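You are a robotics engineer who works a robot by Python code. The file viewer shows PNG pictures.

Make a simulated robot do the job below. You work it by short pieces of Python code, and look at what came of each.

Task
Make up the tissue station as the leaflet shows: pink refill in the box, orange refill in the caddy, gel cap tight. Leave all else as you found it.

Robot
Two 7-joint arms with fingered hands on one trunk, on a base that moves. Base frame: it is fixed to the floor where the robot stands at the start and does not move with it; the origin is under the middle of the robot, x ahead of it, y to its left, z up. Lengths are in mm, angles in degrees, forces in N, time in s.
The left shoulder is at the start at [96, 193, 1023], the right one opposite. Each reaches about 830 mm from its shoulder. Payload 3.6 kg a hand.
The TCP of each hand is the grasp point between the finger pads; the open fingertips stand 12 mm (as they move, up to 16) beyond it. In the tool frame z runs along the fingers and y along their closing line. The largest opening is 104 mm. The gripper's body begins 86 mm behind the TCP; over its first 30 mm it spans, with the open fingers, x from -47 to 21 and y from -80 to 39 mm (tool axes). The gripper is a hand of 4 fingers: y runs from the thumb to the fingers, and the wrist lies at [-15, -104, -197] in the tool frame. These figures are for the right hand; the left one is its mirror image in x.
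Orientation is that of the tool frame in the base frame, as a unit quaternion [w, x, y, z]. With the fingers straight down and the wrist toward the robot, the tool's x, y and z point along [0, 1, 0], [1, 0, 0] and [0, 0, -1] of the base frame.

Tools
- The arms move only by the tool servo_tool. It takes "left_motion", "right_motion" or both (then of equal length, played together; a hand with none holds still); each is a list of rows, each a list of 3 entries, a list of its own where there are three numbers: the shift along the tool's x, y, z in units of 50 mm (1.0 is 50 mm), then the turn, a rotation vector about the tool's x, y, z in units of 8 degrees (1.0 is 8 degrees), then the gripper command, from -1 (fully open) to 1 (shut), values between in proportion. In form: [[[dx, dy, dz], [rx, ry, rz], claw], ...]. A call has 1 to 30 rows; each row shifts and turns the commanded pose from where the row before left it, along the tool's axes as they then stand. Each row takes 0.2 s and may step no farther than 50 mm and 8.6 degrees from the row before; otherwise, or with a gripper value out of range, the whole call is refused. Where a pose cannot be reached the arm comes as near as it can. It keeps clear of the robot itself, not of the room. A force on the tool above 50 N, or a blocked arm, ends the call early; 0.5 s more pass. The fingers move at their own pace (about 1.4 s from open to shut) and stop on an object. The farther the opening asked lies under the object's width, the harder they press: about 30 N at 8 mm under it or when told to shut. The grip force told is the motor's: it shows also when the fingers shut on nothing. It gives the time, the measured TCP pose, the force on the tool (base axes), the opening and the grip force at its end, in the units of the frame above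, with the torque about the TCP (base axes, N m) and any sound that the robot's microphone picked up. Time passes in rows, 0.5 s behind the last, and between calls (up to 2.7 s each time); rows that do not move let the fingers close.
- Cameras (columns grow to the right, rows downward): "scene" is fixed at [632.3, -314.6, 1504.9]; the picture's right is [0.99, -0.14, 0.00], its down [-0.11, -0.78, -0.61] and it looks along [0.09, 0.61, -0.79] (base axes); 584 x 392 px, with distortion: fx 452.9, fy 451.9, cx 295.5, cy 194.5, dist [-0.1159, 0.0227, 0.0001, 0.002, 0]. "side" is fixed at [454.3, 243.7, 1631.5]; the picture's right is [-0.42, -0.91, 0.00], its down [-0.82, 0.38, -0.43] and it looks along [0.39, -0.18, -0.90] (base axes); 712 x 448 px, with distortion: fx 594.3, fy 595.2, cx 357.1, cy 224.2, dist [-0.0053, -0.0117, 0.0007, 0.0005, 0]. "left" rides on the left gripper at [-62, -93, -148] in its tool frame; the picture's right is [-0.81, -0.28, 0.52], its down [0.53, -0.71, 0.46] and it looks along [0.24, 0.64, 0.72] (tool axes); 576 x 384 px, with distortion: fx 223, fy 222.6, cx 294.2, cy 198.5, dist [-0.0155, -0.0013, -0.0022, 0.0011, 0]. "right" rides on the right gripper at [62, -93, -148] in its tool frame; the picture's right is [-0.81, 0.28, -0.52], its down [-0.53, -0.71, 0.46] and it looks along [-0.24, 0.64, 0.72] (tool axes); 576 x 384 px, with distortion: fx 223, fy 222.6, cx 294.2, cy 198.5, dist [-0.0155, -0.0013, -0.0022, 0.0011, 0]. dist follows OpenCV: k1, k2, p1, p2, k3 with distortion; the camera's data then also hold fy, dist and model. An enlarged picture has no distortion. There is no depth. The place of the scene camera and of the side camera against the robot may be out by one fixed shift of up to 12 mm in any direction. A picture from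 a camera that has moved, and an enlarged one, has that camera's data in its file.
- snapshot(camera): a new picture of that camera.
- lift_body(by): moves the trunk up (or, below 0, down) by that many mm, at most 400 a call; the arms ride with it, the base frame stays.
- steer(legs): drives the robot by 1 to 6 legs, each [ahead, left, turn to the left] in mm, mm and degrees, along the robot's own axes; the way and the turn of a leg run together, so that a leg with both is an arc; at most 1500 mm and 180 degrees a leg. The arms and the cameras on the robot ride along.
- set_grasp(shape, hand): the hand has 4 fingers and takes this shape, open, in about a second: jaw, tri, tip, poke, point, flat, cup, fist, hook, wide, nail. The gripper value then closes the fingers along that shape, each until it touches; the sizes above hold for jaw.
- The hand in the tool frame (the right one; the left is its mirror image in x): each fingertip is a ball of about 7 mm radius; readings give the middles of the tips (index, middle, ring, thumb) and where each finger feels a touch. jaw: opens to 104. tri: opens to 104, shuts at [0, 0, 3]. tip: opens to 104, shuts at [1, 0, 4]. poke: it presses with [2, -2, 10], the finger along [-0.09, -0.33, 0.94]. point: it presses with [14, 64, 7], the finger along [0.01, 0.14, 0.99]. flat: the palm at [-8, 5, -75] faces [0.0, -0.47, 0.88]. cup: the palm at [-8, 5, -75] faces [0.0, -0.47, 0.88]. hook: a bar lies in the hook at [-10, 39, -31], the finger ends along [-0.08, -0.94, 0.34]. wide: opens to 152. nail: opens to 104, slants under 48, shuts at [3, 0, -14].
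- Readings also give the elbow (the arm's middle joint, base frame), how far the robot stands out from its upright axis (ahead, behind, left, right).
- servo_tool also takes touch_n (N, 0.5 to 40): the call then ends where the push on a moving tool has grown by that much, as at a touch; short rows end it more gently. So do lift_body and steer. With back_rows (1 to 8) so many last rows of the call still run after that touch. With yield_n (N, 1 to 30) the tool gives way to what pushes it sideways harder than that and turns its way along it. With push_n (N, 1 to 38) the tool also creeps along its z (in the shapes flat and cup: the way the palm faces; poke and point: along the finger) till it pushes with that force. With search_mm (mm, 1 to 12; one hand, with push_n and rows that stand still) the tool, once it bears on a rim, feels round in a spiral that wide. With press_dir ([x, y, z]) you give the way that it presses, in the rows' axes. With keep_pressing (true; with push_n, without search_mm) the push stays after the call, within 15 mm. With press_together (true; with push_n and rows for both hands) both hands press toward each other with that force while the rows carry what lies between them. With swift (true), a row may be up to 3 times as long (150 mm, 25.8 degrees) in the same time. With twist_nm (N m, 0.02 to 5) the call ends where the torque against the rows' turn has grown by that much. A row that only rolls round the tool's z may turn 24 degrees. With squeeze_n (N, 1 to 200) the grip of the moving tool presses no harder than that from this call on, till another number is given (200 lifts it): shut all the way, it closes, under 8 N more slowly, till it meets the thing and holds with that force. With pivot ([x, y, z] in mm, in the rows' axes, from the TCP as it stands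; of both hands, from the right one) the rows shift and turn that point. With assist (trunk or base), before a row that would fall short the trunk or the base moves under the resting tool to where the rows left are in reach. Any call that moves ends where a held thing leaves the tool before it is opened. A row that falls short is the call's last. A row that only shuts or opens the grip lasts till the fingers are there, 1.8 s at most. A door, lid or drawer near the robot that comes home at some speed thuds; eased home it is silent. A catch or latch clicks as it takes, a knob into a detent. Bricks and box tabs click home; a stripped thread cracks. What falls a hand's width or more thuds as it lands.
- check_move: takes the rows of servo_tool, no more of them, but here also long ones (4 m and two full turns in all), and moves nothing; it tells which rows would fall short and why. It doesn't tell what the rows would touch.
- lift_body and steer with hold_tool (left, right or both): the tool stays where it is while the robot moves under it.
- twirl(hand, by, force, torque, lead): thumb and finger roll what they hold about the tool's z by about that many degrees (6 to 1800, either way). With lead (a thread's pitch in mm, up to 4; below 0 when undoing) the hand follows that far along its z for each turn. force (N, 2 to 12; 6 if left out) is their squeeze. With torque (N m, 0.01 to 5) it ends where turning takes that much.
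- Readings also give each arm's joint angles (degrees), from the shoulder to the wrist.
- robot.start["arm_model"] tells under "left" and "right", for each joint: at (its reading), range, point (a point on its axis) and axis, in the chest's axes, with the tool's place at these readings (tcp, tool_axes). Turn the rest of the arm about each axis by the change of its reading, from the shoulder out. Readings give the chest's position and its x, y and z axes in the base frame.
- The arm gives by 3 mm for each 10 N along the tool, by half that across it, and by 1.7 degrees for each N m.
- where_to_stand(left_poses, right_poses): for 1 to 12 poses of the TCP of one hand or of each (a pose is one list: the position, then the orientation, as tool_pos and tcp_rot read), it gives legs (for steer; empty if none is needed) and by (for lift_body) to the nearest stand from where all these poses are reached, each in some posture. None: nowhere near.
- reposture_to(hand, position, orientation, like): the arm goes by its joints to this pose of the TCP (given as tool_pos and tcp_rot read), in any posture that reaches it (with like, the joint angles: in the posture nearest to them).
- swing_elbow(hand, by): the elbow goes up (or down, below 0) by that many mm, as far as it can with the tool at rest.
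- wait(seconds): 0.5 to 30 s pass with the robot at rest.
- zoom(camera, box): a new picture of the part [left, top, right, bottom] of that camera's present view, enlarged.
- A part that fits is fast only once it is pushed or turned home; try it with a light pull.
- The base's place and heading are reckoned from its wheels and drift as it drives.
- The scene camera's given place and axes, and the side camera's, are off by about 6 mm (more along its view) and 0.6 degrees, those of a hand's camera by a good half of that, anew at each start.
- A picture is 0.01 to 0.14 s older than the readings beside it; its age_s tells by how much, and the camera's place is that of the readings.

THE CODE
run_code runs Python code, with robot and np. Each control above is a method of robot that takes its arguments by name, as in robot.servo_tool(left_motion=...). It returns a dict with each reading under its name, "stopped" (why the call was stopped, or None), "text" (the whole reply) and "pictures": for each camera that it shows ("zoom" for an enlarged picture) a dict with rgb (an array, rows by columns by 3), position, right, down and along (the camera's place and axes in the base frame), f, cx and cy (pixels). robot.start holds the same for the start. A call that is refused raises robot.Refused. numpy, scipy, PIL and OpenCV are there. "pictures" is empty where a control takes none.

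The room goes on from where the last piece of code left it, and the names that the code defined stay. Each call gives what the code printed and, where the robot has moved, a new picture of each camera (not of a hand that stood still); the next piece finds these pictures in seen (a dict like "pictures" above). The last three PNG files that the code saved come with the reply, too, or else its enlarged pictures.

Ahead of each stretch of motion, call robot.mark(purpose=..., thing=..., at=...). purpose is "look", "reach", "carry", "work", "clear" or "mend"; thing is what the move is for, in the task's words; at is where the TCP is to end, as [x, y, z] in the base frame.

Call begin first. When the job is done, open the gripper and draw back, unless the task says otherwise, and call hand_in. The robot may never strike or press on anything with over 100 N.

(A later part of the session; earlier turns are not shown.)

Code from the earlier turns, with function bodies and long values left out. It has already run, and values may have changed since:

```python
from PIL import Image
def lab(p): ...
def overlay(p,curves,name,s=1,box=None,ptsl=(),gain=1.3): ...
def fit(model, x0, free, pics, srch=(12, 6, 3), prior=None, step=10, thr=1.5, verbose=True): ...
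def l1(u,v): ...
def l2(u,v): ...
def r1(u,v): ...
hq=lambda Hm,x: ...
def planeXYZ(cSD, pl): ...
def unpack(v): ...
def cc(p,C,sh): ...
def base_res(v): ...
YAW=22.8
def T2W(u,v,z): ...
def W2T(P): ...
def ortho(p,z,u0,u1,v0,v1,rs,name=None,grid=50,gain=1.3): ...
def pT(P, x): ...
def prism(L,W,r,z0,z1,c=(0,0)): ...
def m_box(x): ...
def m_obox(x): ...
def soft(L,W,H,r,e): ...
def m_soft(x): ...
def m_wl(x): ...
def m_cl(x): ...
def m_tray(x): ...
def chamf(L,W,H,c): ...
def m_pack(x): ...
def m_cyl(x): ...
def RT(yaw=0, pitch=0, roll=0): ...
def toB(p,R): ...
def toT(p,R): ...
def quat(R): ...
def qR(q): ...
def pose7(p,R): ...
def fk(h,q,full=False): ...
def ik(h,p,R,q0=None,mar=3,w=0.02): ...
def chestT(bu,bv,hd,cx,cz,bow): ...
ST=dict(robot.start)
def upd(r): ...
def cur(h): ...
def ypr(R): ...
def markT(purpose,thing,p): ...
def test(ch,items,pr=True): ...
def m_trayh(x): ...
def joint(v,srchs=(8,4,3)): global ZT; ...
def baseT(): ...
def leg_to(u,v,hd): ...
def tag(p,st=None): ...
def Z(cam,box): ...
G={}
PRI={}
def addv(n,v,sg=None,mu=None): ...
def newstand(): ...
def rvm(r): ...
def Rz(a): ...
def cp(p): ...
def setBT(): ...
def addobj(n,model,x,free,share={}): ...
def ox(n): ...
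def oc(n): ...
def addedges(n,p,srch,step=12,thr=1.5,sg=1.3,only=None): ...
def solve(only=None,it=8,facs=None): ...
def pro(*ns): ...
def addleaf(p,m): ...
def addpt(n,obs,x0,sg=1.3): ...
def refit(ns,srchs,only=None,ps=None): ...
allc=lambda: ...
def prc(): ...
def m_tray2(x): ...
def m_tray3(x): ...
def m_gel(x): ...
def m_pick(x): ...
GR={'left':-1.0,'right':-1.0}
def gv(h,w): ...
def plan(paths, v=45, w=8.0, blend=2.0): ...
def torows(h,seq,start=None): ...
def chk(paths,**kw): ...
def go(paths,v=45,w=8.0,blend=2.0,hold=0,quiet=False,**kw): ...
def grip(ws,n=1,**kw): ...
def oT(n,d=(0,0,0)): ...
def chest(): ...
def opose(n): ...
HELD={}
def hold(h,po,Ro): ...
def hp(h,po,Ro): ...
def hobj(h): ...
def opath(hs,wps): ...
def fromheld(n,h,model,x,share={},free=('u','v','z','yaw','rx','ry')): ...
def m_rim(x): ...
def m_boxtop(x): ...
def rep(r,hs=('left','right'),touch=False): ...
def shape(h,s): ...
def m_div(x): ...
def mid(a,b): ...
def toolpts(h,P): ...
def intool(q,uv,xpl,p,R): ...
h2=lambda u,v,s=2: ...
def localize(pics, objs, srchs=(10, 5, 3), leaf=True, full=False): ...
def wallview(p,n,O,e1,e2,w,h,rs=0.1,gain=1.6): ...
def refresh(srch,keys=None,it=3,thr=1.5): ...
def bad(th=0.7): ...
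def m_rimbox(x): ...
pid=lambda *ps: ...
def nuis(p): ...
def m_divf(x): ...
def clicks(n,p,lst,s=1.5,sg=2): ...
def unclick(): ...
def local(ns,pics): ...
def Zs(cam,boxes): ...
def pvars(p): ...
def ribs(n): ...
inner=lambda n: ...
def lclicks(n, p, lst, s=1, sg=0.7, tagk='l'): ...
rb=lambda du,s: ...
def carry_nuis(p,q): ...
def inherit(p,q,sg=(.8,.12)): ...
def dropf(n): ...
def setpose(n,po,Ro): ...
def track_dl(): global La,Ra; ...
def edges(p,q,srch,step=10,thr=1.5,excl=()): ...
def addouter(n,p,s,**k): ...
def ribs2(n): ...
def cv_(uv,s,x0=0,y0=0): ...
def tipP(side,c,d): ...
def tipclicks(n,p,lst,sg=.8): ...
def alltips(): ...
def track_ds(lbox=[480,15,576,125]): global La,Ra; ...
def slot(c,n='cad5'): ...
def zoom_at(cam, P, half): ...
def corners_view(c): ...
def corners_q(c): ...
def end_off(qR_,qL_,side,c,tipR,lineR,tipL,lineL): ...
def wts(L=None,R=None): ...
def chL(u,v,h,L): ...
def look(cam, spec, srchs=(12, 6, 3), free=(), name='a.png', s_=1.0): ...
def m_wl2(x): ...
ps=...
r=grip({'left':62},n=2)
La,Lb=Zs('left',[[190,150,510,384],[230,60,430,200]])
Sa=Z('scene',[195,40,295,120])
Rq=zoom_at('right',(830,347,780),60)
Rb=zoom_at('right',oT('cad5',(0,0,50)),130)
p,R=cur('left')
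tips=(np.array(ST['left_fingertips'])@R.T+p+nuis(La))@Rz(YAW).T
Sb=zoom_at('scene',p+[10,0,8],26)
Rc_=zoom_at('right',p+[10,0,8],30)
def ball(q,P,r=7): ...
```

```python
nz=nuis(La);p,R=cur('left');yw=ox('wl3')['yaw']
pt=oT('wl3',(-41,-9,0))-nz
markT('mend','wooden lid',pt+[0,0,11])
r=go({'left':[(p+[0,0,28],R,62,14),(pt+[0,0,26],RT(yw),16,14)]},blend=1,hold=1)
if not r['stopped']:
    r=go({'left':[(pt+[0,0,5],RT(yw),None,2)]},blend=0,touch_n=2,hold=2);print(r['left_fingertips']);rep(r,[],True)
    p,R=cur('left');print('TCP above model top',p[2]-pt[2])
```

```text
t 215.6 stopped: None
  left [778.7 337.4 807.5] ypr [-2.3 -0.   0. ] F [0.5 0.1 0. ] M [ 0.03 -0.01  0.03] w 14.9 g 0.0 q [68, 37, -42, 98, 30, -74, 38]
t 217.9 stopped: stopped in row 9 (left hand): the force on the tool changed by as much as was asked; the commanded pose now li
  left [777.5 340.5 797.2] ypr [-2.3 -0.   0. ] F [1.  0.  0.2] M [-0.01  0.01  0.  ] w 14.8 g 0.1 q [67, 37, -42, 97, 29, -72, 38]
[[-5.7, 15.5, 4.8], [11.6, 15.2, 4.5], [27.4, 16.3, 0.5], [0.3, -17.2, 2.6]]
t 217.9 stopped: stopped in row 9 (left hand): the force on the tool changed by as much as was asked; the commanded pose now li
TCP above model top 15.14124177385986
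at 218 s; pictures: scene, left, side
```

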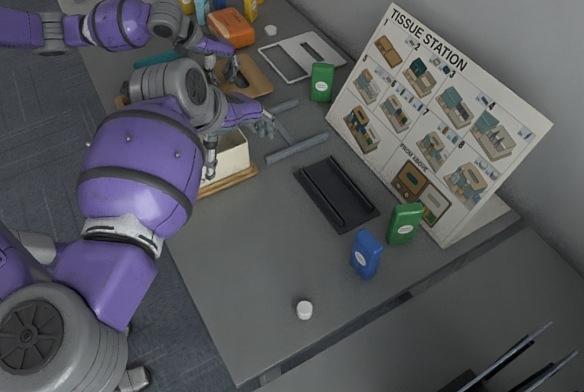

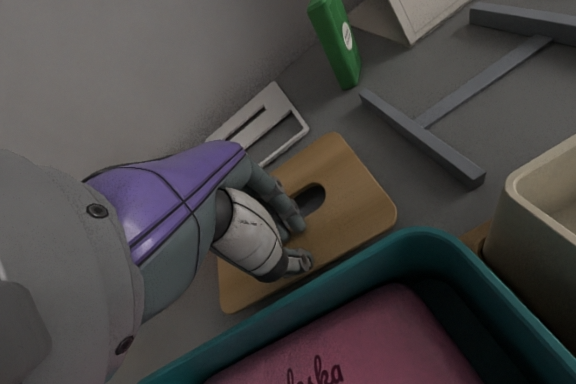

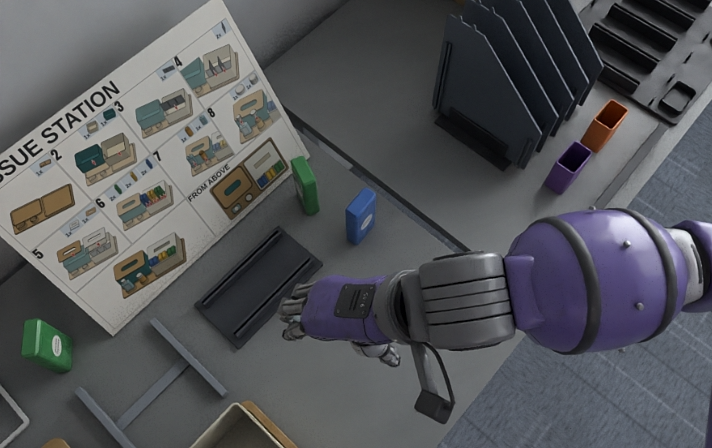

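```python
Sb=zoom_at('scene',p+[-15,0,25],45);Rc_=zoom_at('right',p+[-15,0,25],45);Lq=zoom_at('left',p+[0,0,-10],55);Dq=None
Image.fromarray(np.hstack([overlay(cp(q),[],None,1.15,gain=1.7)[:440] for q in (Sb,Rc_,Lq)])).save('a.png')
```

```text
at 218 s; pictures: a.png
```

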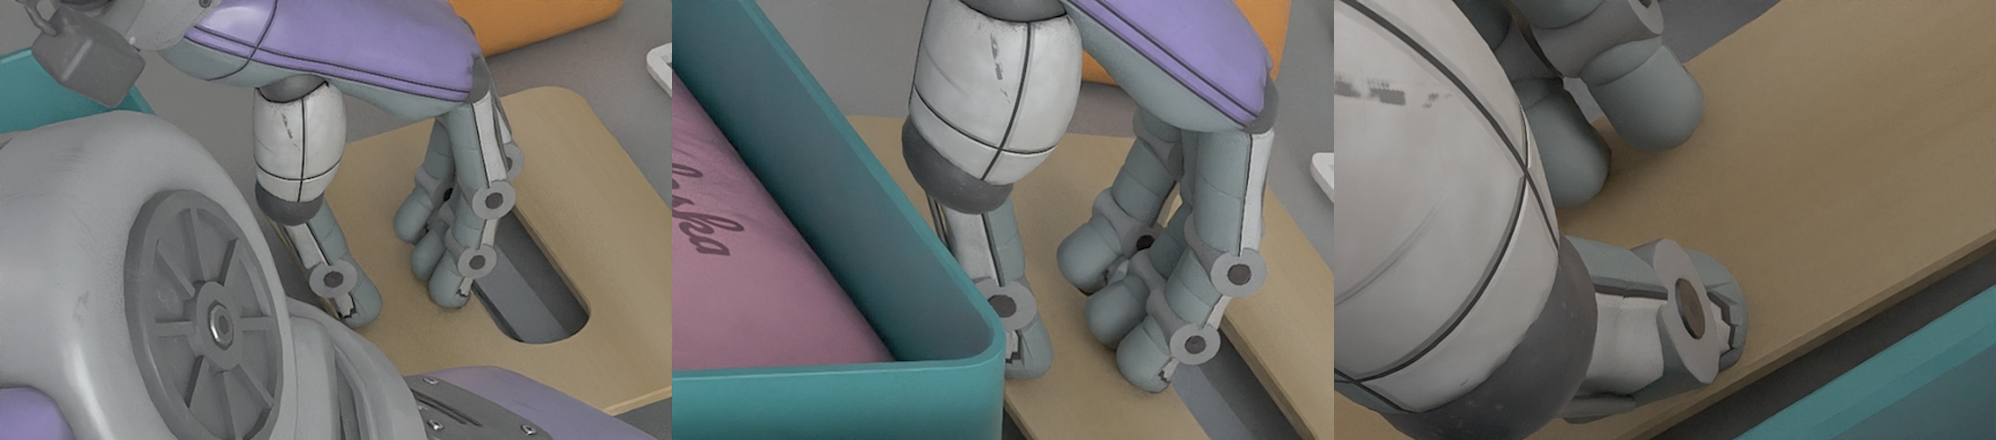

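```python
p,R=cur('left');ZOFF=3.3;print(RT(0,0,3)[:,0])
Rg=RT(yw,-1.5,-3);print('x axis',Rg[:,0].round(3))
if Rg[2,0]>0: Rg=RT(yw,-1.5,3)
markT('reach','wooden lid',p+[1,0,-11.5])
r=go({'left':[(p+[1,0,3],R,30,1.5),(p+[1,0,4],Rg,58,0.4),(p+[1,0,-11.5],Rg,58,4)]},w=2,blend=0,hold=1,touch_n=3);print(r['left_fingertips'],cur('left')[0]-p)
if not r['stopped']:
    r=grip({'left':0},n=2,squeeze_n=7);rep(r,[],True);print(r['left_fingertips'])
q=cur('left')[0];Sb=zoom_at('scene',q+[0,0,10],40);Rc_=zoom_at('right',q+[0,0,10],40);Lq=zoom_at('left',q,70)
Image.fromarray(np.hstack([overlay(cp(q),[],None,1.15,gain=1.7)[:440] for q in (Sb,Rc_,Lq)])).save('a.png')
```

```text
[0.         0.99862953 0.05233596]
x axis [ 0.039  0.998 -0.052]
t 220.2 stopped: None
  left [778.4 339.4 783.1] ypr [-2.3 -1.3 -3. ] F [ 0.6  0.1 -0.4] M [0.04 0.01 0.02] w 55.5 g 0.1 q [66, 36, -41, 94, 32, -69, 36]
[[-5.3, 35.9, 4.7], [10.8, 35.9, 4.2], [27.9, 36.7, 0.7], [0.5, -37.1, 2.6]] [  0.97148625  -1.0517673  -14.1       ]
t 221.7 stopped: None
  left [778.5 339.4 783.1] ypr [-2.3 -1.3 -3. ] F [-0.8 -0.1 -0.4] M [-0.01  0.02 -0.04] w 44.2 g 6.8 q [66, 36, -41, 94, 32, -69, 36]
t 221.7 stopped: None
  > left_touch: [[-6.2, 23.9, 4.5], [10.3, 22.7, 4.1], [27.6, 22.1, 0.2], [-0.7, -25.5, 3.2]]
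[[-6.0, 28.8, 3.4], [11.2, 27.9, 3.7], [28.3, 27.8, -0.2], [0.0, -30.6, 3.0]]
at 222 s; pictures: scene, left, side, a.png
```

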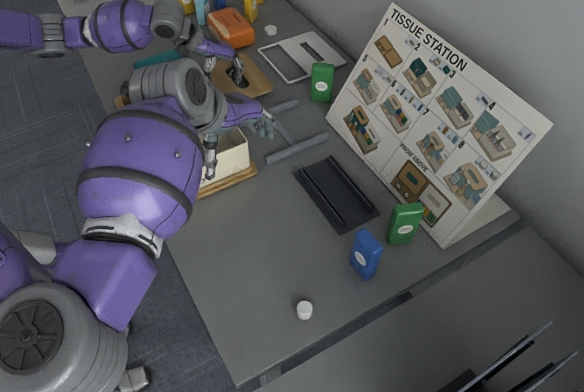

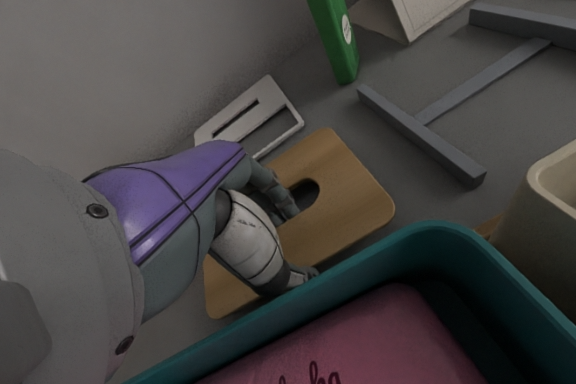

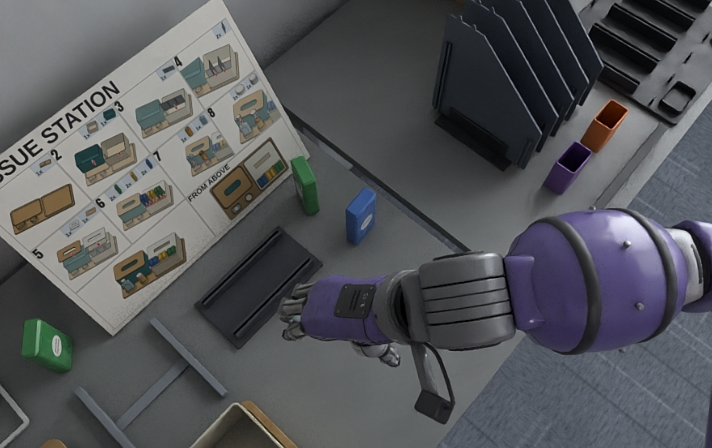

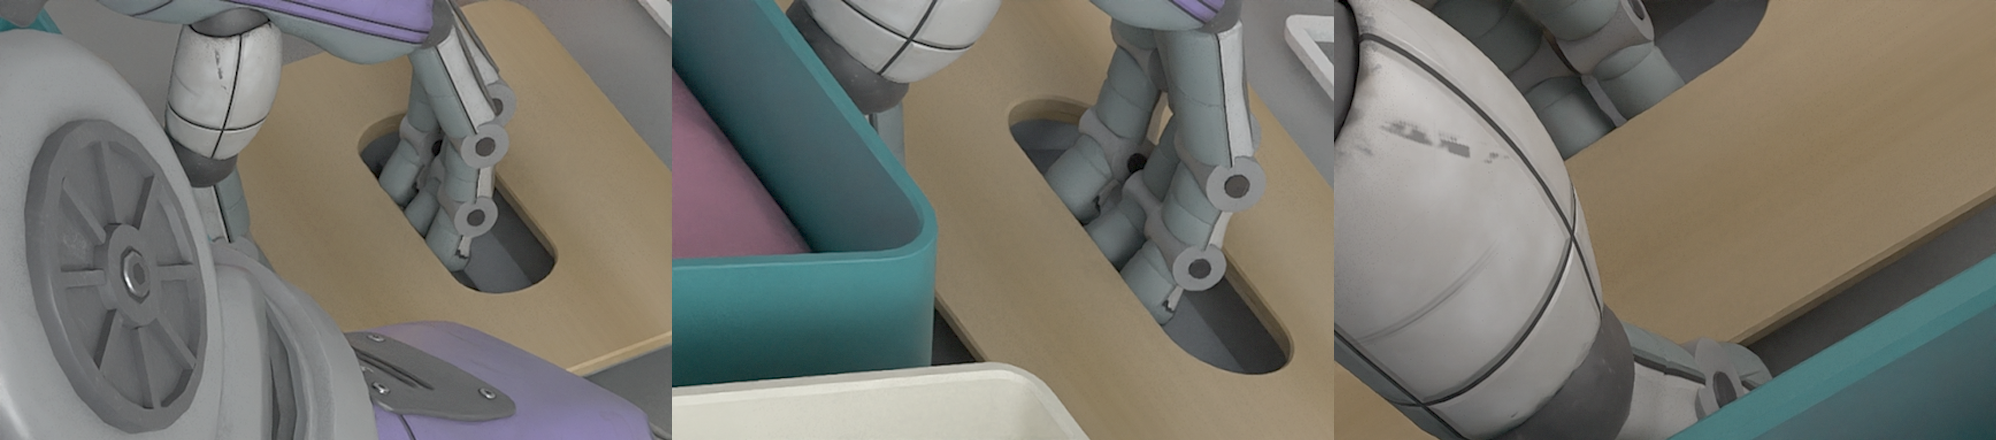

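```python
import inspect
print({n:{k:round(float(v),1) for k,v in ox(n).items()} for n in ['wl3','box3','cad5','cl','org']})
ims=[robot.snapshot(camera=c)['pictures'][c]['rgb'] for c in ['left','right','side','scene']]
Image.fromarray(np.hstack(ims[:2])).save('a.png');Image.fromarray(ims[2]).resize((1424,896)).save('b.png');Image.fromarray(ims[3]).resize((1168,784)).save('c.png')
```

```text
{'wl3': {'u': 822.3, 'v': 348.6, 'z': 781.2, 'yaw': -2.3, 'L': 130.8, 'W': 178.7, 'r': 14.0, 't': 3.6, 'sl': 33.3, 'sw': 98.4, 'rx': 0.4, 'ry': -0.0}, 'box3': {'u': 654.5, 'v': 355.3, 'z': 767.3, 'yaw': -0.1, 'L': 130.8, 'W': 178.7, 'r': 14.0, 'H': 87.8, 'rx': -0.1, 'ry': -0.5}, 'cad5': {'u': 624.8, 'v': 151.4, 'z': 767.7, 'yaw': -0.0, 'L': 184.9, 'W': 178.5, 'r': 7.8, 'H': 83.1, 't': 3.0, 'rx': 0.0, 'ry': 0.0}, 'cl': {'u': 1023.3, 'v': 366.3, 'z': 766.6, 'yaw': -0.1, 't': 3.8}, 'org': {'u': 902.0, 'v': 562.6, 'z': 757.6, 'yaw': -2.0, 'L': 95.5, 'W': 150.3, 'r': 15.3, 'H': 53.5, 'e': 12.4}}
at 222 s; pictures: a.png, b.png, c.png
```

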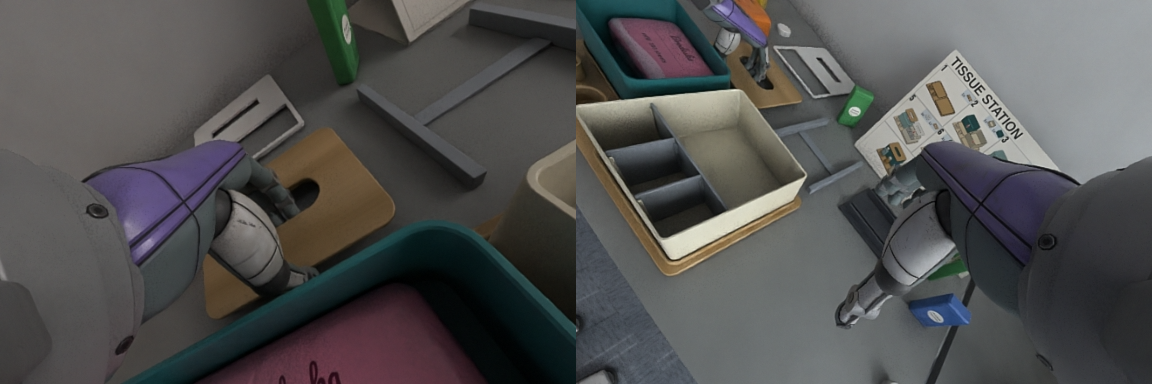

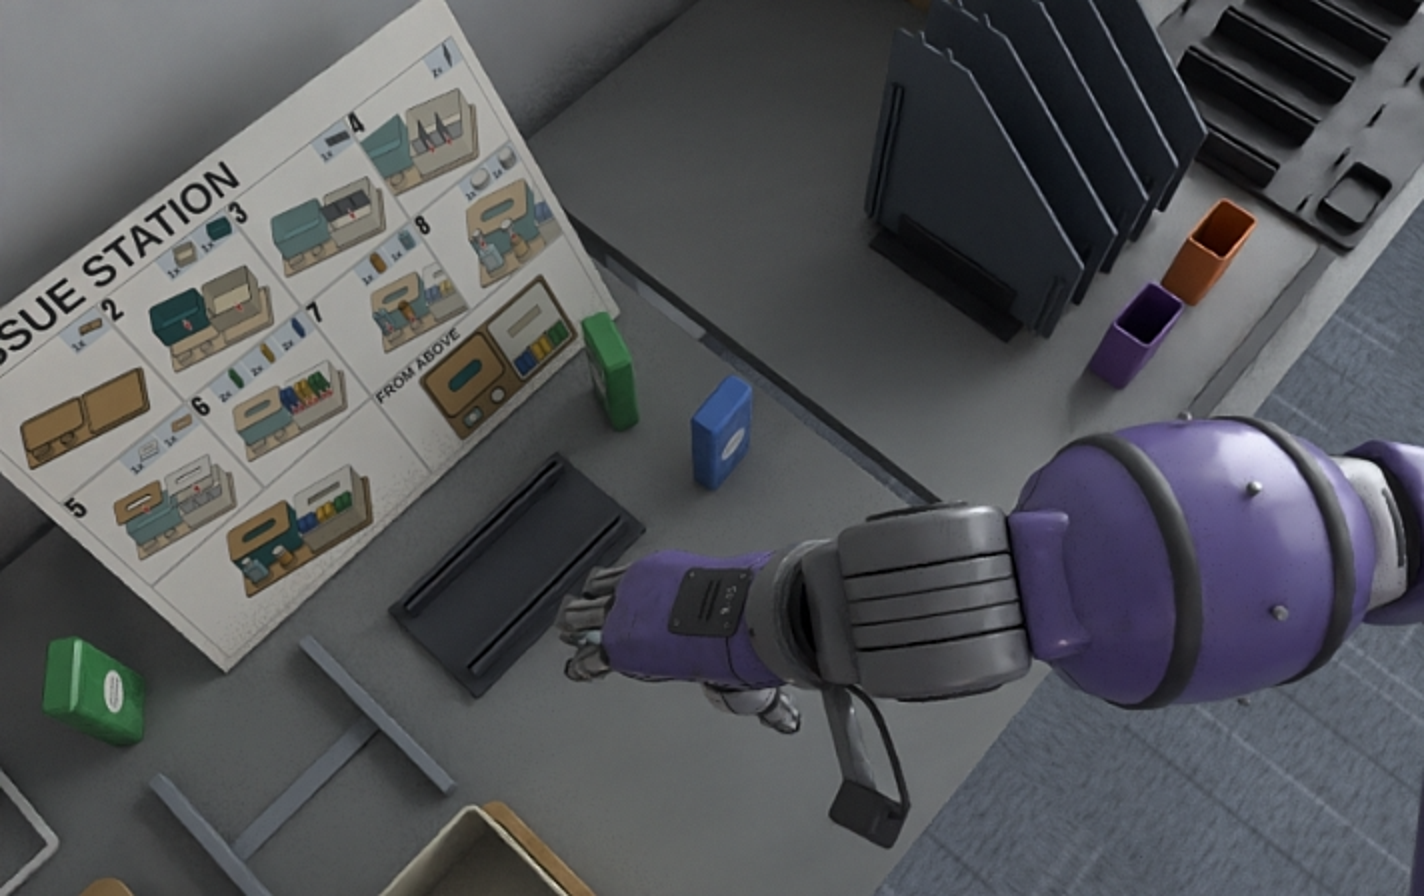

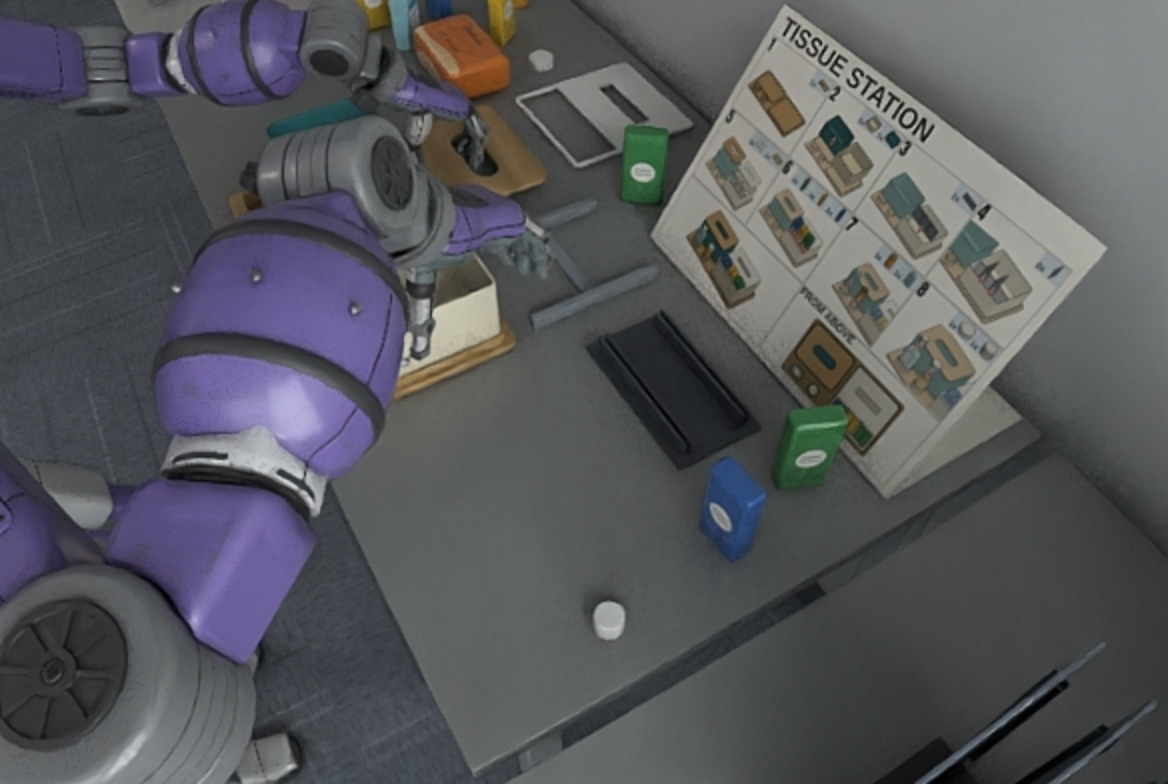

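```python
pa=zoom_at('left',oT('wl3'),110);pb=zoom_at('right',oT('wl3'),70)
Image.fromarray(np.hstack([overlay(cp(pa),oc('wl3'),None,1.2),overlay(cp(pb),oc('wl3'),None,1.2)])).save('a.png')
print(nz)
hold('left', oT('wl3')-nz, Rz(ox('wl3')['yaw']))
print(HELD['left'][0].round(1))
top=oT('box3',(0,0,87.8+3.6))
o0=oT('wl3')-nz
wp=[(o0+[0,0,12],Rz(-2.3),None,6),(o0+[0,0,100],Rz(-2.3),None,25),(top+[60,0,28],Rz(-0.1),None,35),(top+[0,0,18],Rz(-0.1),None,30),(top,Rz(-0.1),None,30)]
print([hp('left',a[0],a[1])[0].round(0) for a in wp])
r=chk(opath(['left'],wp))
print(ST['left_joint angles'],ST['left_fingertips'])
```

```text
[ 2.92524132  1.64904559 -0.85071685]
[ 9.3 40.6 -0.3]
[array([779., 339., 795.]), array([779., 339., 883.]), array([674., 346., 888.]), array([614., 346., 878.]), array([614., 346., 860.])]
14 rows; every row is in reach
left fingertips at the last pose, as now bent (base frame): [[463.0, 561.0, 856.0], [455.0, 576.0, 856.0], [449.0, 592.0, 859.0], [405.0, 543.0, 859.0]]
[66.0, 36.5, -40.6, 94.5, 31.9, -69.3, 36.1] [[-6.0, 28.8, 3.4], [11.2, 27.9, 3.7], [28.3, 27.8, -0.2], [0.0, -30.6, 3.0]]
at 222 s; pictures: scene, side, a.png
```

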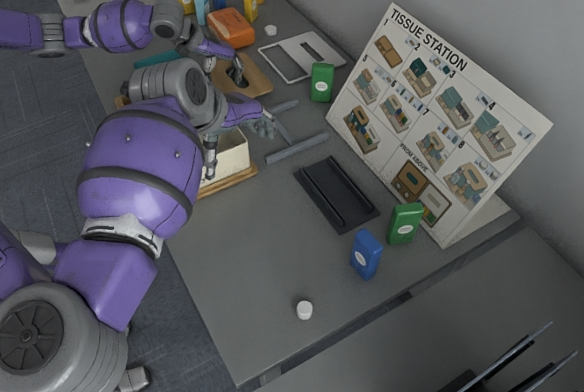

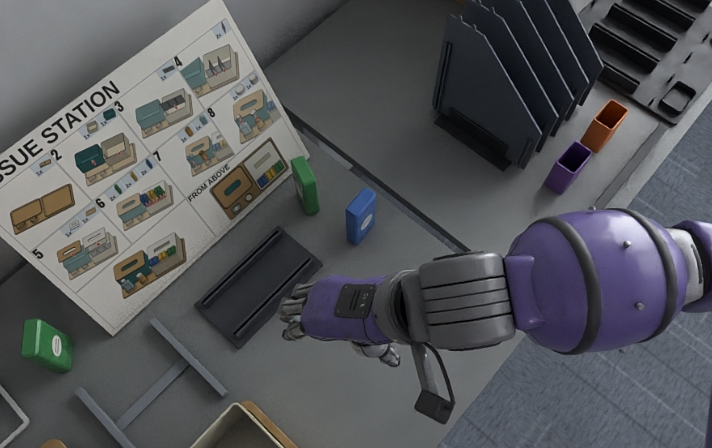

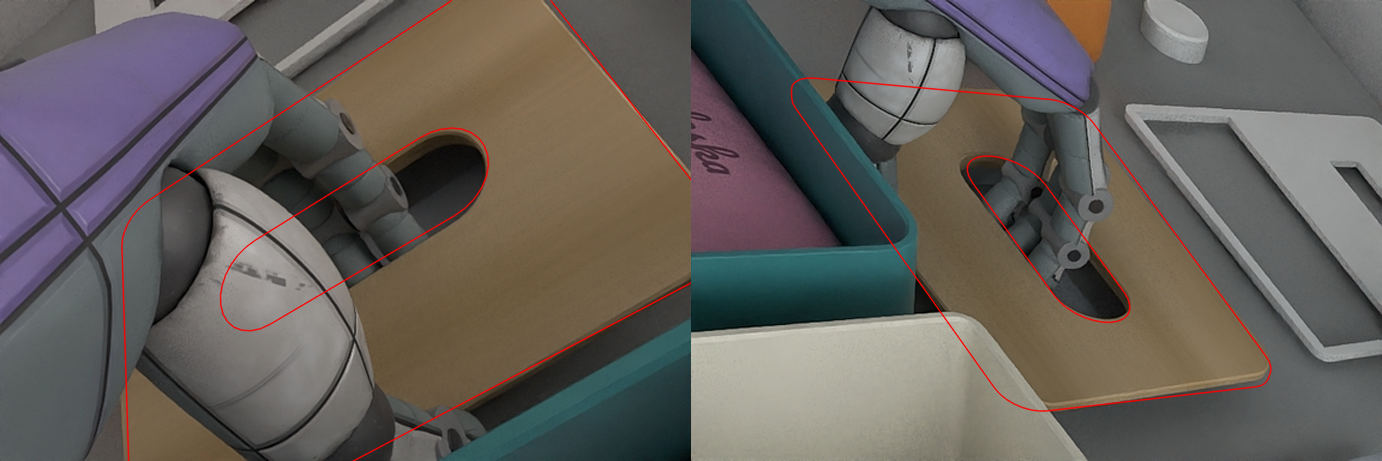

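```python
markT('carry','wooden lid',hp('left',top,Rz(-0.1))[0])
r=go(opath(['left'],[(o0+[0,0,10],Rz(-2.3),None,5),(o0+[0,0,35],Rz(-2.3),None,12)]),blend=1.0,quiet=True);rep(r,['left'],touch=True)
if not r.get('stopped') and abs(ST['left_width']-44.2)<1.5:
    r=go(opath(['left'],[(o0+[0,0,104],Rz(-2.3),None,22)]),blend=1.5,quiet=True);rep(r,['left'],touch=True)
print(ST['left_fingertips'])
```

```text
t 223.4 stopped: None
  left [778.5 339.3 818.4] ypr [-2.2 -1.3 -3. ] F [ 0.4 -0.5 -0.8] M [ 0.    0.06 -0.01] w 44.2 g 6.9 q [69, 37, -39, 98, 34, -74, 36]
  > left_touch: [[-5.3, 23.1, 4.2], [11.8, 23.6, 4.2], [28.1, 21.6, 0.2], [0.2, -25.5, 2.9]]
t 224.8 stopped: None
  left [778.3 338.9 889.6] ypr [-2.3 -1.3 -3. ] F [ 0.4 -0.7 -0.5] M [0.03 0.04 0.  ] w 43.1 g 7.1 q [75, 38, -37, 102, 39, -84, 36]
  > left_touch: [[-7.4, 23.5, 3.4], [10.9, 23.1, 4.7], [28.6, 21.5, -0.1], [0.4, -25.4, 3.2]]
[[-7.7, 29.6, 4.5], [11.3, 29.3, 4.4], [28.3, 27.8, -0.2], [0.0, -30.6, 3.0]]
at 225 s; pictures: scene, left, side
```

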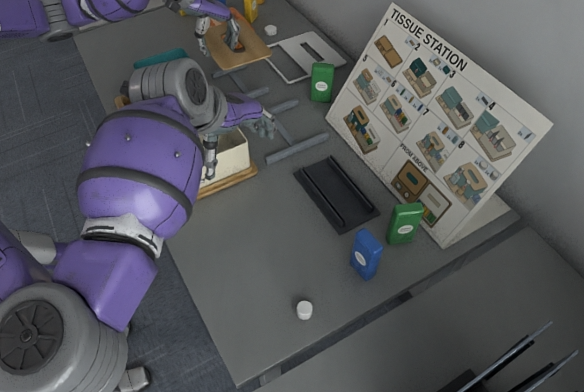

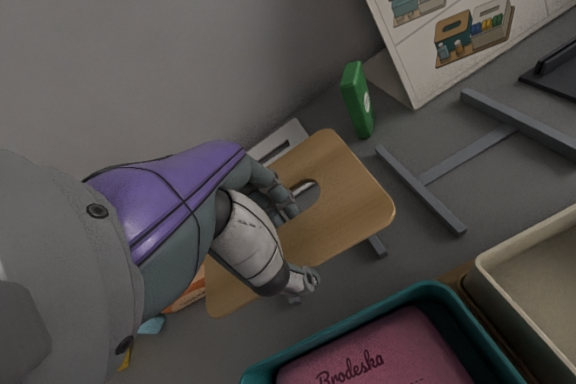

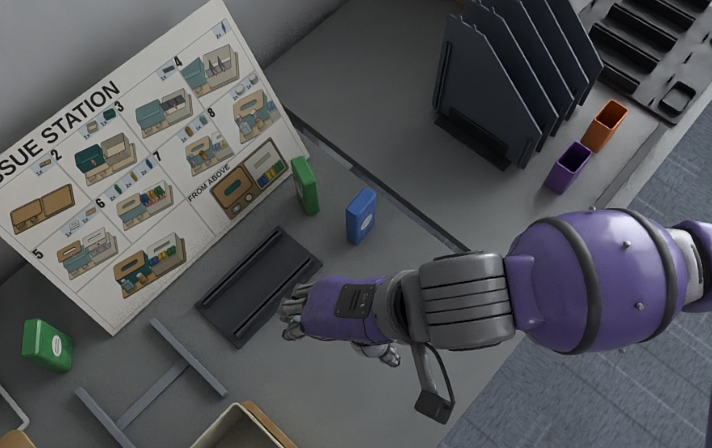

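```python
xw={k:ox('wl3')[k] for k in('L','W','r','t','sl','sw')}
fromheld('wl4','left',m_wl2,xw)
c=oT('wl4')
pL=look('left',[(oT('box3',(0,-30,80)),190,['box3','cad5'])],name=None)
pR=look('right',[(oT('box3',(0,-100,80)),150,['box3','cad5'])],name=None)
pa=zoom_at('left',c,120);inherit(pa,pL[0]);pb=zoom_at('right',c,75);inherit(pb,pR[0])
Image.fromarray(np.hstack([overlay(cp(pa),oc('wl4'),None,1.3),overlay(cp(pb),oc('wl4'),None,1.3)])).save('a.png')
Image.fromarray(np.hstack([overlay(cp(pL[0]),oc('box3')+oc('cad5'),None,1.3),overlay(cp(pR[0]),oc('box3')+oc('cad5'),None,1.3)])).save('b.png')
```

```text
nuis [1.6 4.  1.2] [ 0.33  0.38 -0.45] [('box3', 45, 0.91), ('cad5', 33, 0.79)]
nuis [-0.6  1.1 -0.2] [0.03 0.21 0.04] [('box3', 47, 0.53), ('cad5', 63, 1.0)]
at 225 s; pictures: a.png, b.png
```

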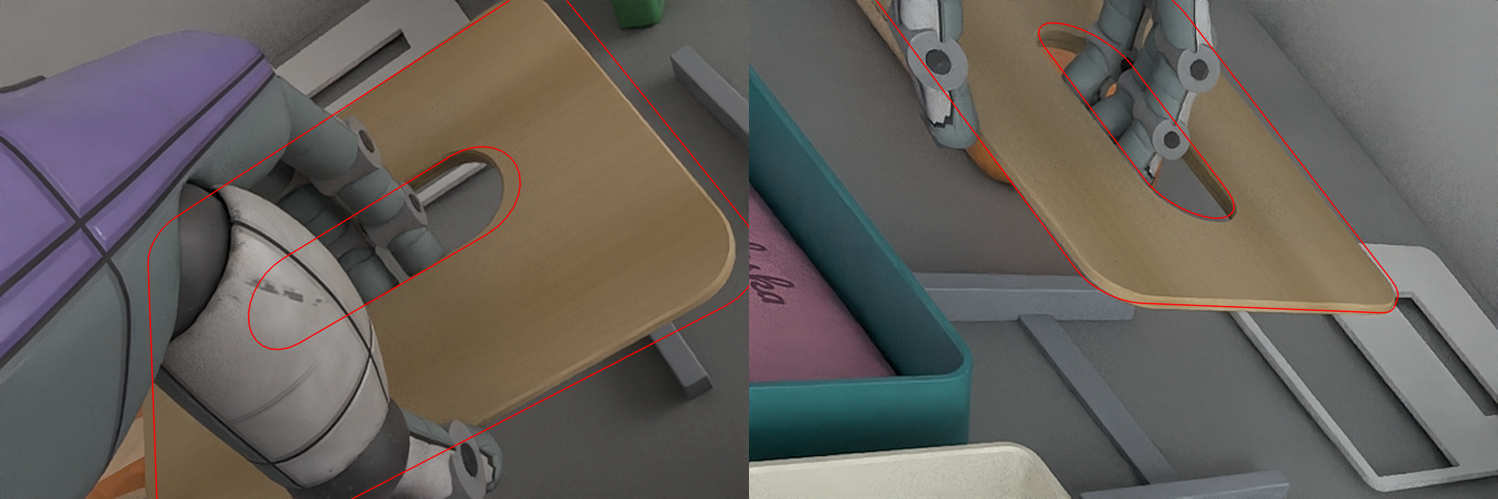

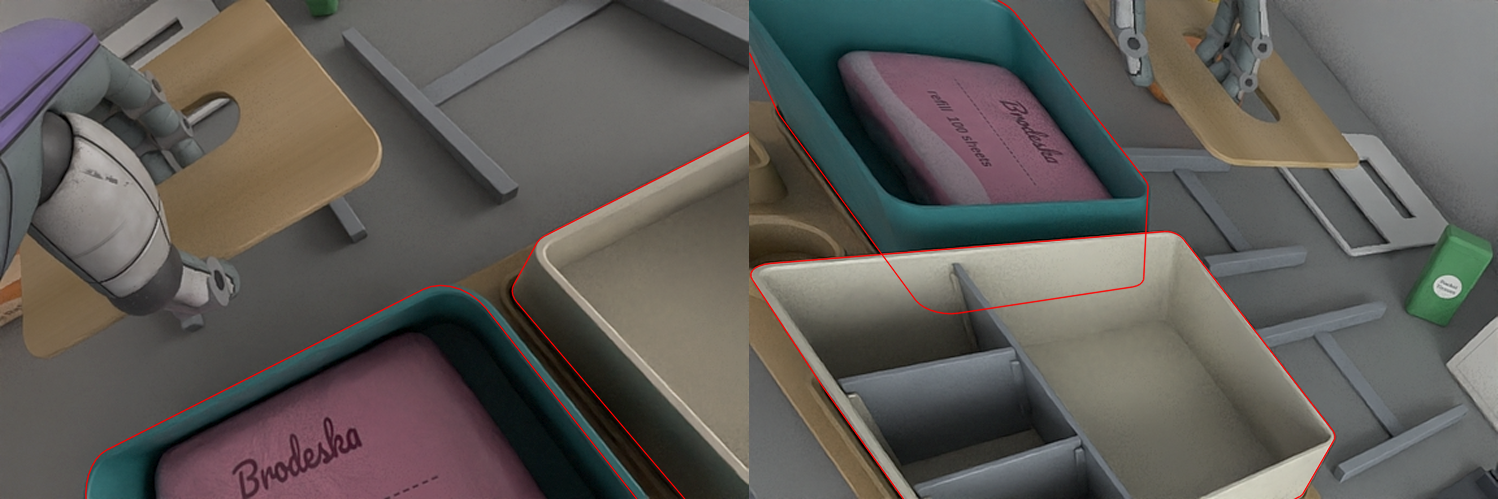

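```python
off=np.array([2.,3.,0])
r=go(opath(['left'],[(top+[20,0,24]-off,Rz(-0.1),None,30),(top+[0,0,16]-off,Rz(-0.1),None,20)]),blend=2,quiet=True);rep(r,['left'],touch=True)
fromheld('wl5','left',m_wl2,xw);G['wl5.u']+=2;G['wl5.v']+=3
c=oT('wl5')
pa=zoom_at('left',c+[0,-20,0],190);pb=zoom_at('right',c+[0,-60,-20],120)
Image.fromarray(np.hstack([overlay(cp(pa),oc('wl5')+oc('cad5'),None,1.3),overlay(cp(pb),oc('wl5')+oc('cad5')+oc('box3'),None,1.3)])).save('a.png')
```

```text
t 226.7 stopped: None
  left [611.5 343.  874.6] ypr [-0.  -1.  -3.2] F [ 0.4 -0.5  0.2] M [-0.02  0.01 -0.01] w 43.1 g 6.6 q [52, 55, -31, 140, 36, -90, 57]
  > left_touch: [[-7.6, 23.3, 3.9], [11.4, 24.4, 3.9], [28.6, 22.2, -0.4], [-0.8, -24.7, 2.8]]
at 227 s; pictures: scene, left, side, a.png
```

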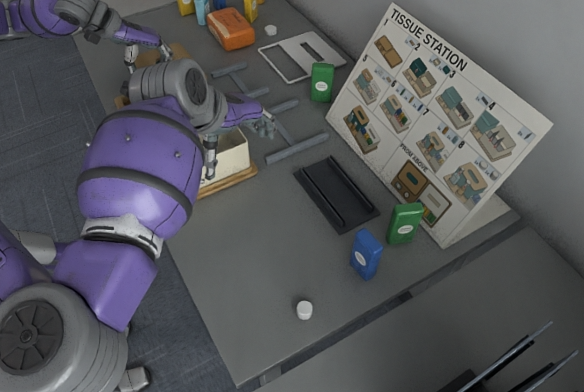

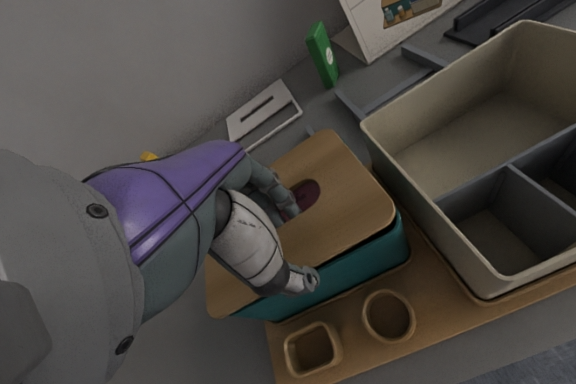

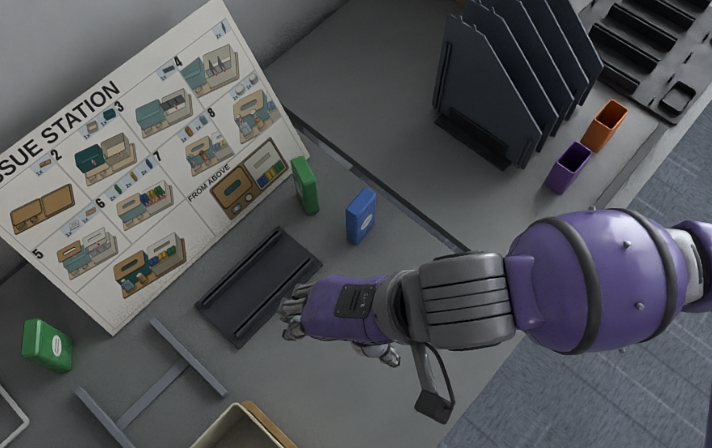

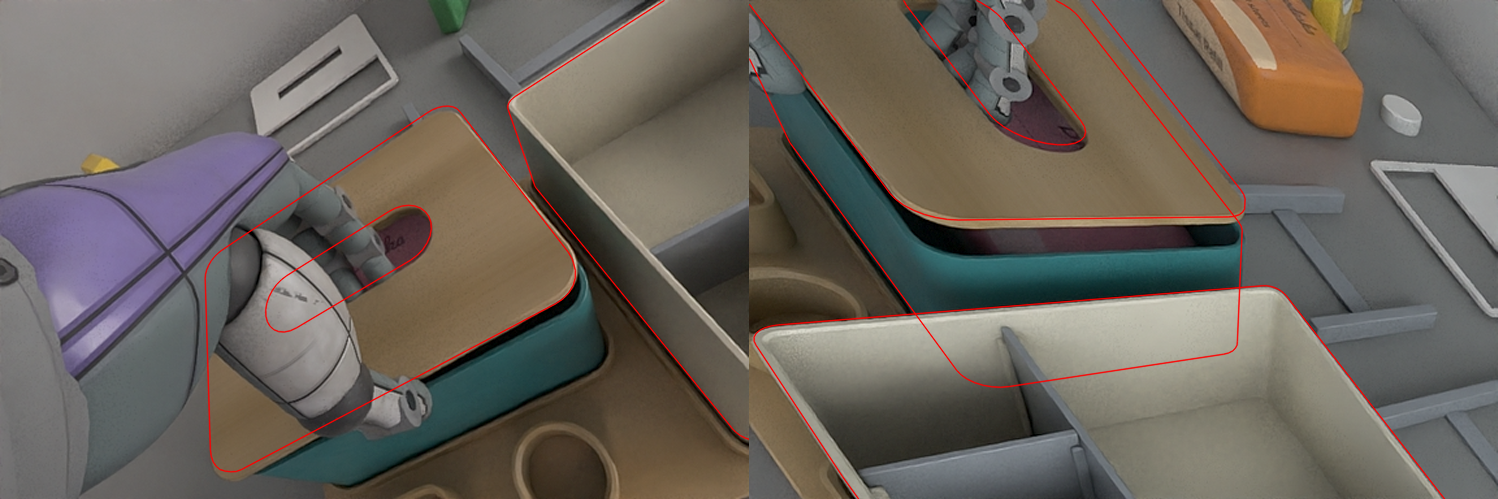

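```python
pa2=zoom_at('left',oT('cad5',(-20,0,60)),170);pa2['pid']=pa['pid']
pb2=zoom_at('right',oT('cad5',(0,0,70)),150);pb2['pid']=pb['pid']
for s in (12,7,4,3):
    addedges('wl5',pa,s);addedges('wl5',pb,s)
    for p in (pa2,pb2): addedges('cad5',p,s)
    for p in (pa,pb): addedges('box3',p,min(s,5))
    solve(local(['wl5'],[pa,pb]),it=4)
pro('wl5');print(nuis(pa).round(1),nuis(pb).round(1));print(oT('box3',(0,0,91.4)))
Image.fromarray(np.hstack([overlay(cp(pa),oc('wl5')+oc('cad5')+oc('box3'),None,1.5),overlay(cp(pb),oc('wl5')+oc('cad5')+oc('box3'),None,1.5)])).save('a.png')
Image.fromarray(np.hstack([overlay(cp(pa2),oc('wl5')+oc('cad5')+oc('box3'),None,1.5),overlay(cp(pb2),oc('wl5')+oc('cad5')+oc('box3'),None,1.5)])).save('b.png')
```

```text
wl5 {'u': '652.4±0.3', 'v': '355.2±0.3', 'z': '871.0±0.4', 'yaw': '2.0±0.2', 'rx': '-0.0±0.2', 'ry': '1.5±0.2'} [('le', 87, 0.79), ('ri', 80, 0.9)]
[ 1.8 -0.4 -2.1] [ 1.2  0.4 -0.7]
[654.45603139 355.2603989  858.74468472]
at 227 s; pictures: a.png, b.png
```

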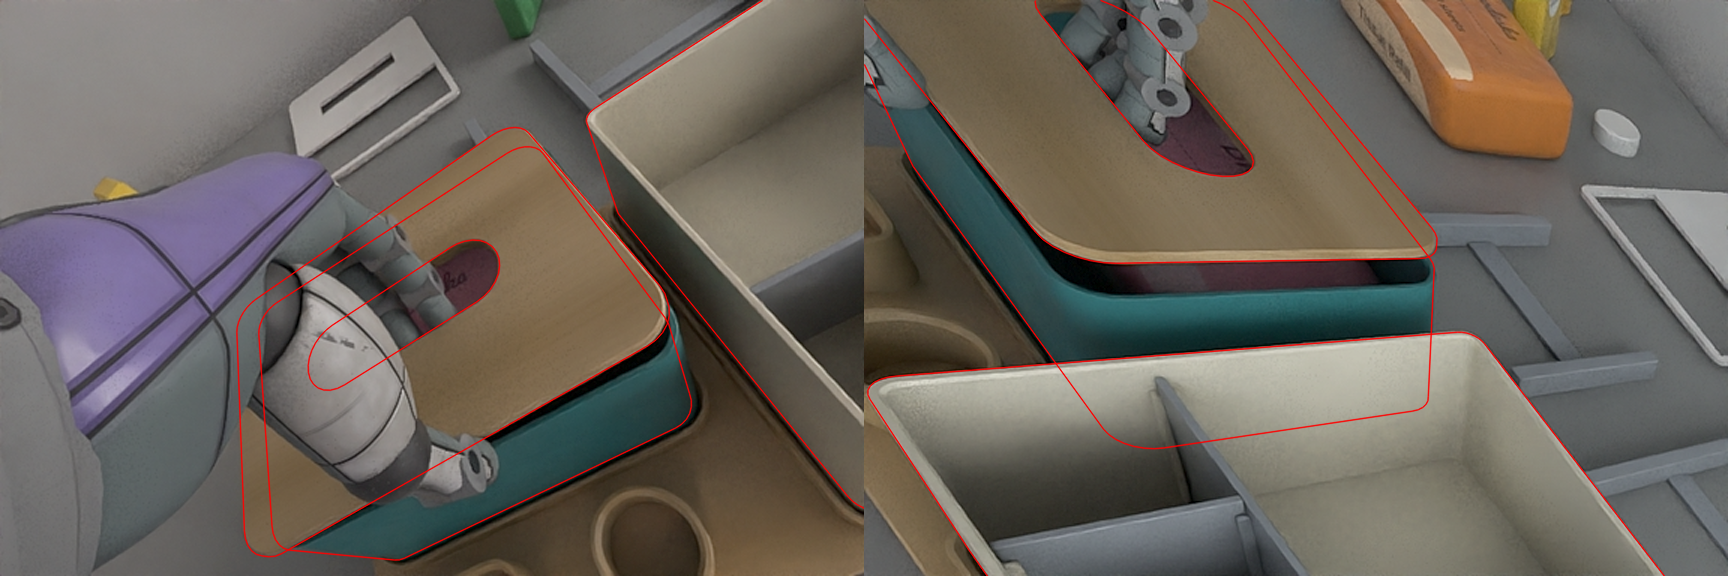

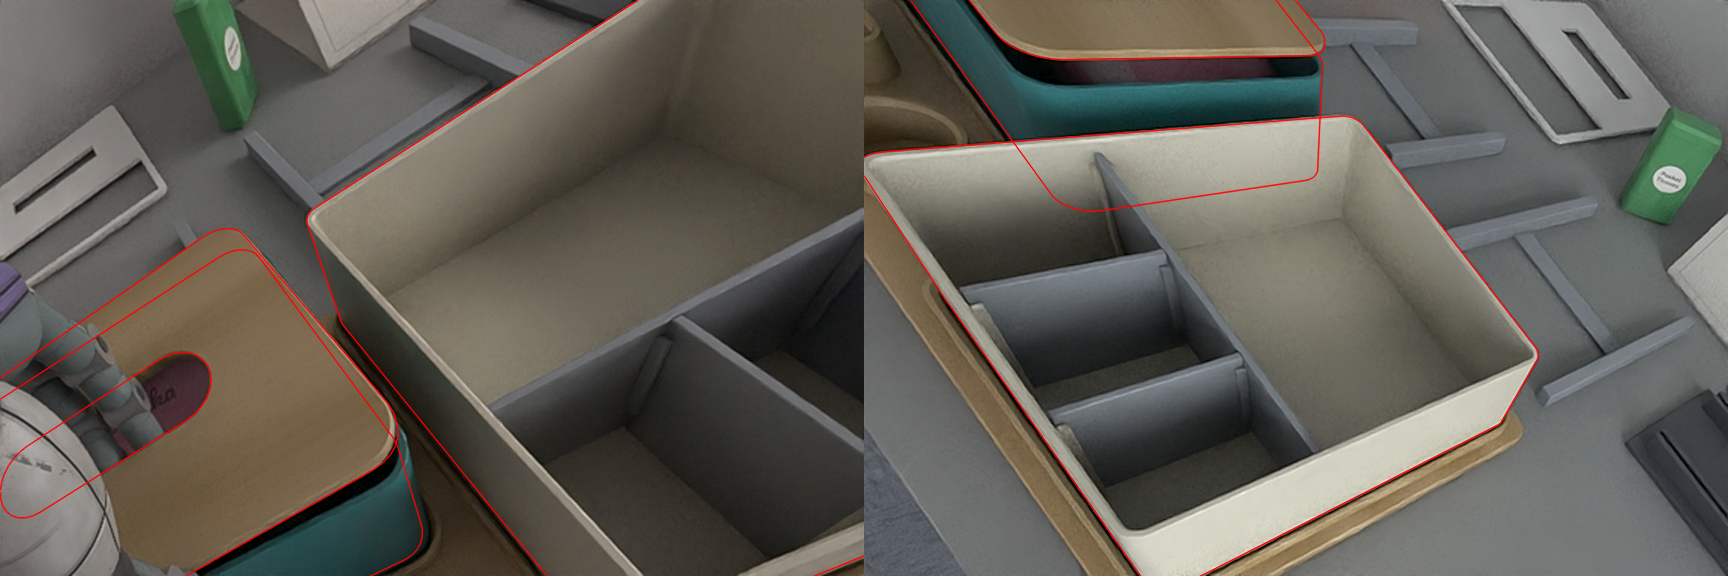

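```python
hold('left',*opose('wl5'))
pb_,Rb_=opose('box3');topc=pb_+Rb_@[0,0,91.4];print(topc)
r=go(opath(['left'],[(topc+[0,0,6.5],Rz(-0.1),None,4)]),blend=1,hold=1,quiet=True);rep(r,['left'],touch=True)
def meas_wl(n):
    fromheld(n,'left',m_wl2,xw);c=oT(n)
    pa=zoom_at('left',c+[0,-20,0],190);pb=zoom_at('right',c+[0,-60,-20],120)
    pa2=zoom_at('left',oT('cad5',(-20,0,60)),170);pa2['pid']=pa['pid']
    pb2=zoom_at('right',oT('cad5',(0,0,70)),150);pb2['pid']=pb['pid']
    for s in (7,4,3):
        addedges(n,pa,s);addedges(n,pb,s)
        for p in (pa2,pb2): addedges('cad5',p,s)
        for p in (pa,pb): addedges('box3',p,min(s,4))
        solve(local([n],[pa,pb]),it=4)
    pro(n);print(nuis(pa).round(1),nuis(pb).round(1))
    Image.fromarray(np.hstack([overlay(cp(pa),oc(n)+oc('cad5')+oc('box3'),None,1.5),overlay(cp(pb),oc(n)+oc('cad5')+oc('box3'),None,1.5)])).save('a.png')
    return pa,pb
pa,pb=meas_wl('wl6')
```

```text
[653.65315333 355.44225578 858.7409774 ]
t 227.7 stopped: None
  left [611.8 345.6 867.7] ypr [-2.5  0.1 -3.1] F [ 0.   0.  -0.2] M [0.02 0.03 0.02] w 43.1 g 7.2 q [50, 57, -30, 140, 35, -86, 55]
  > left_touch: [[-7.0, 23.2, 4.1], [11.0, 22.9, 3.6], [27.8, 21.9, 0.0], [0.6, -25.9, 2.9]]
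wl6 {'u': '653.0±0.2', 'v': '355.7±0.3', 'z': '863.2±0.3', 'yaw': '-0.3±0.1', 'rx': '-0.2±0.2', 'ry': '0.2±0.2'} [('le', 83, 0.81), ('ri', 86, 0.87)]
[ 1.7  1.  -1. ] [ 1.2 -0.2 -0.9]
at 228 s; pictures: scene, left, side, a.png
```

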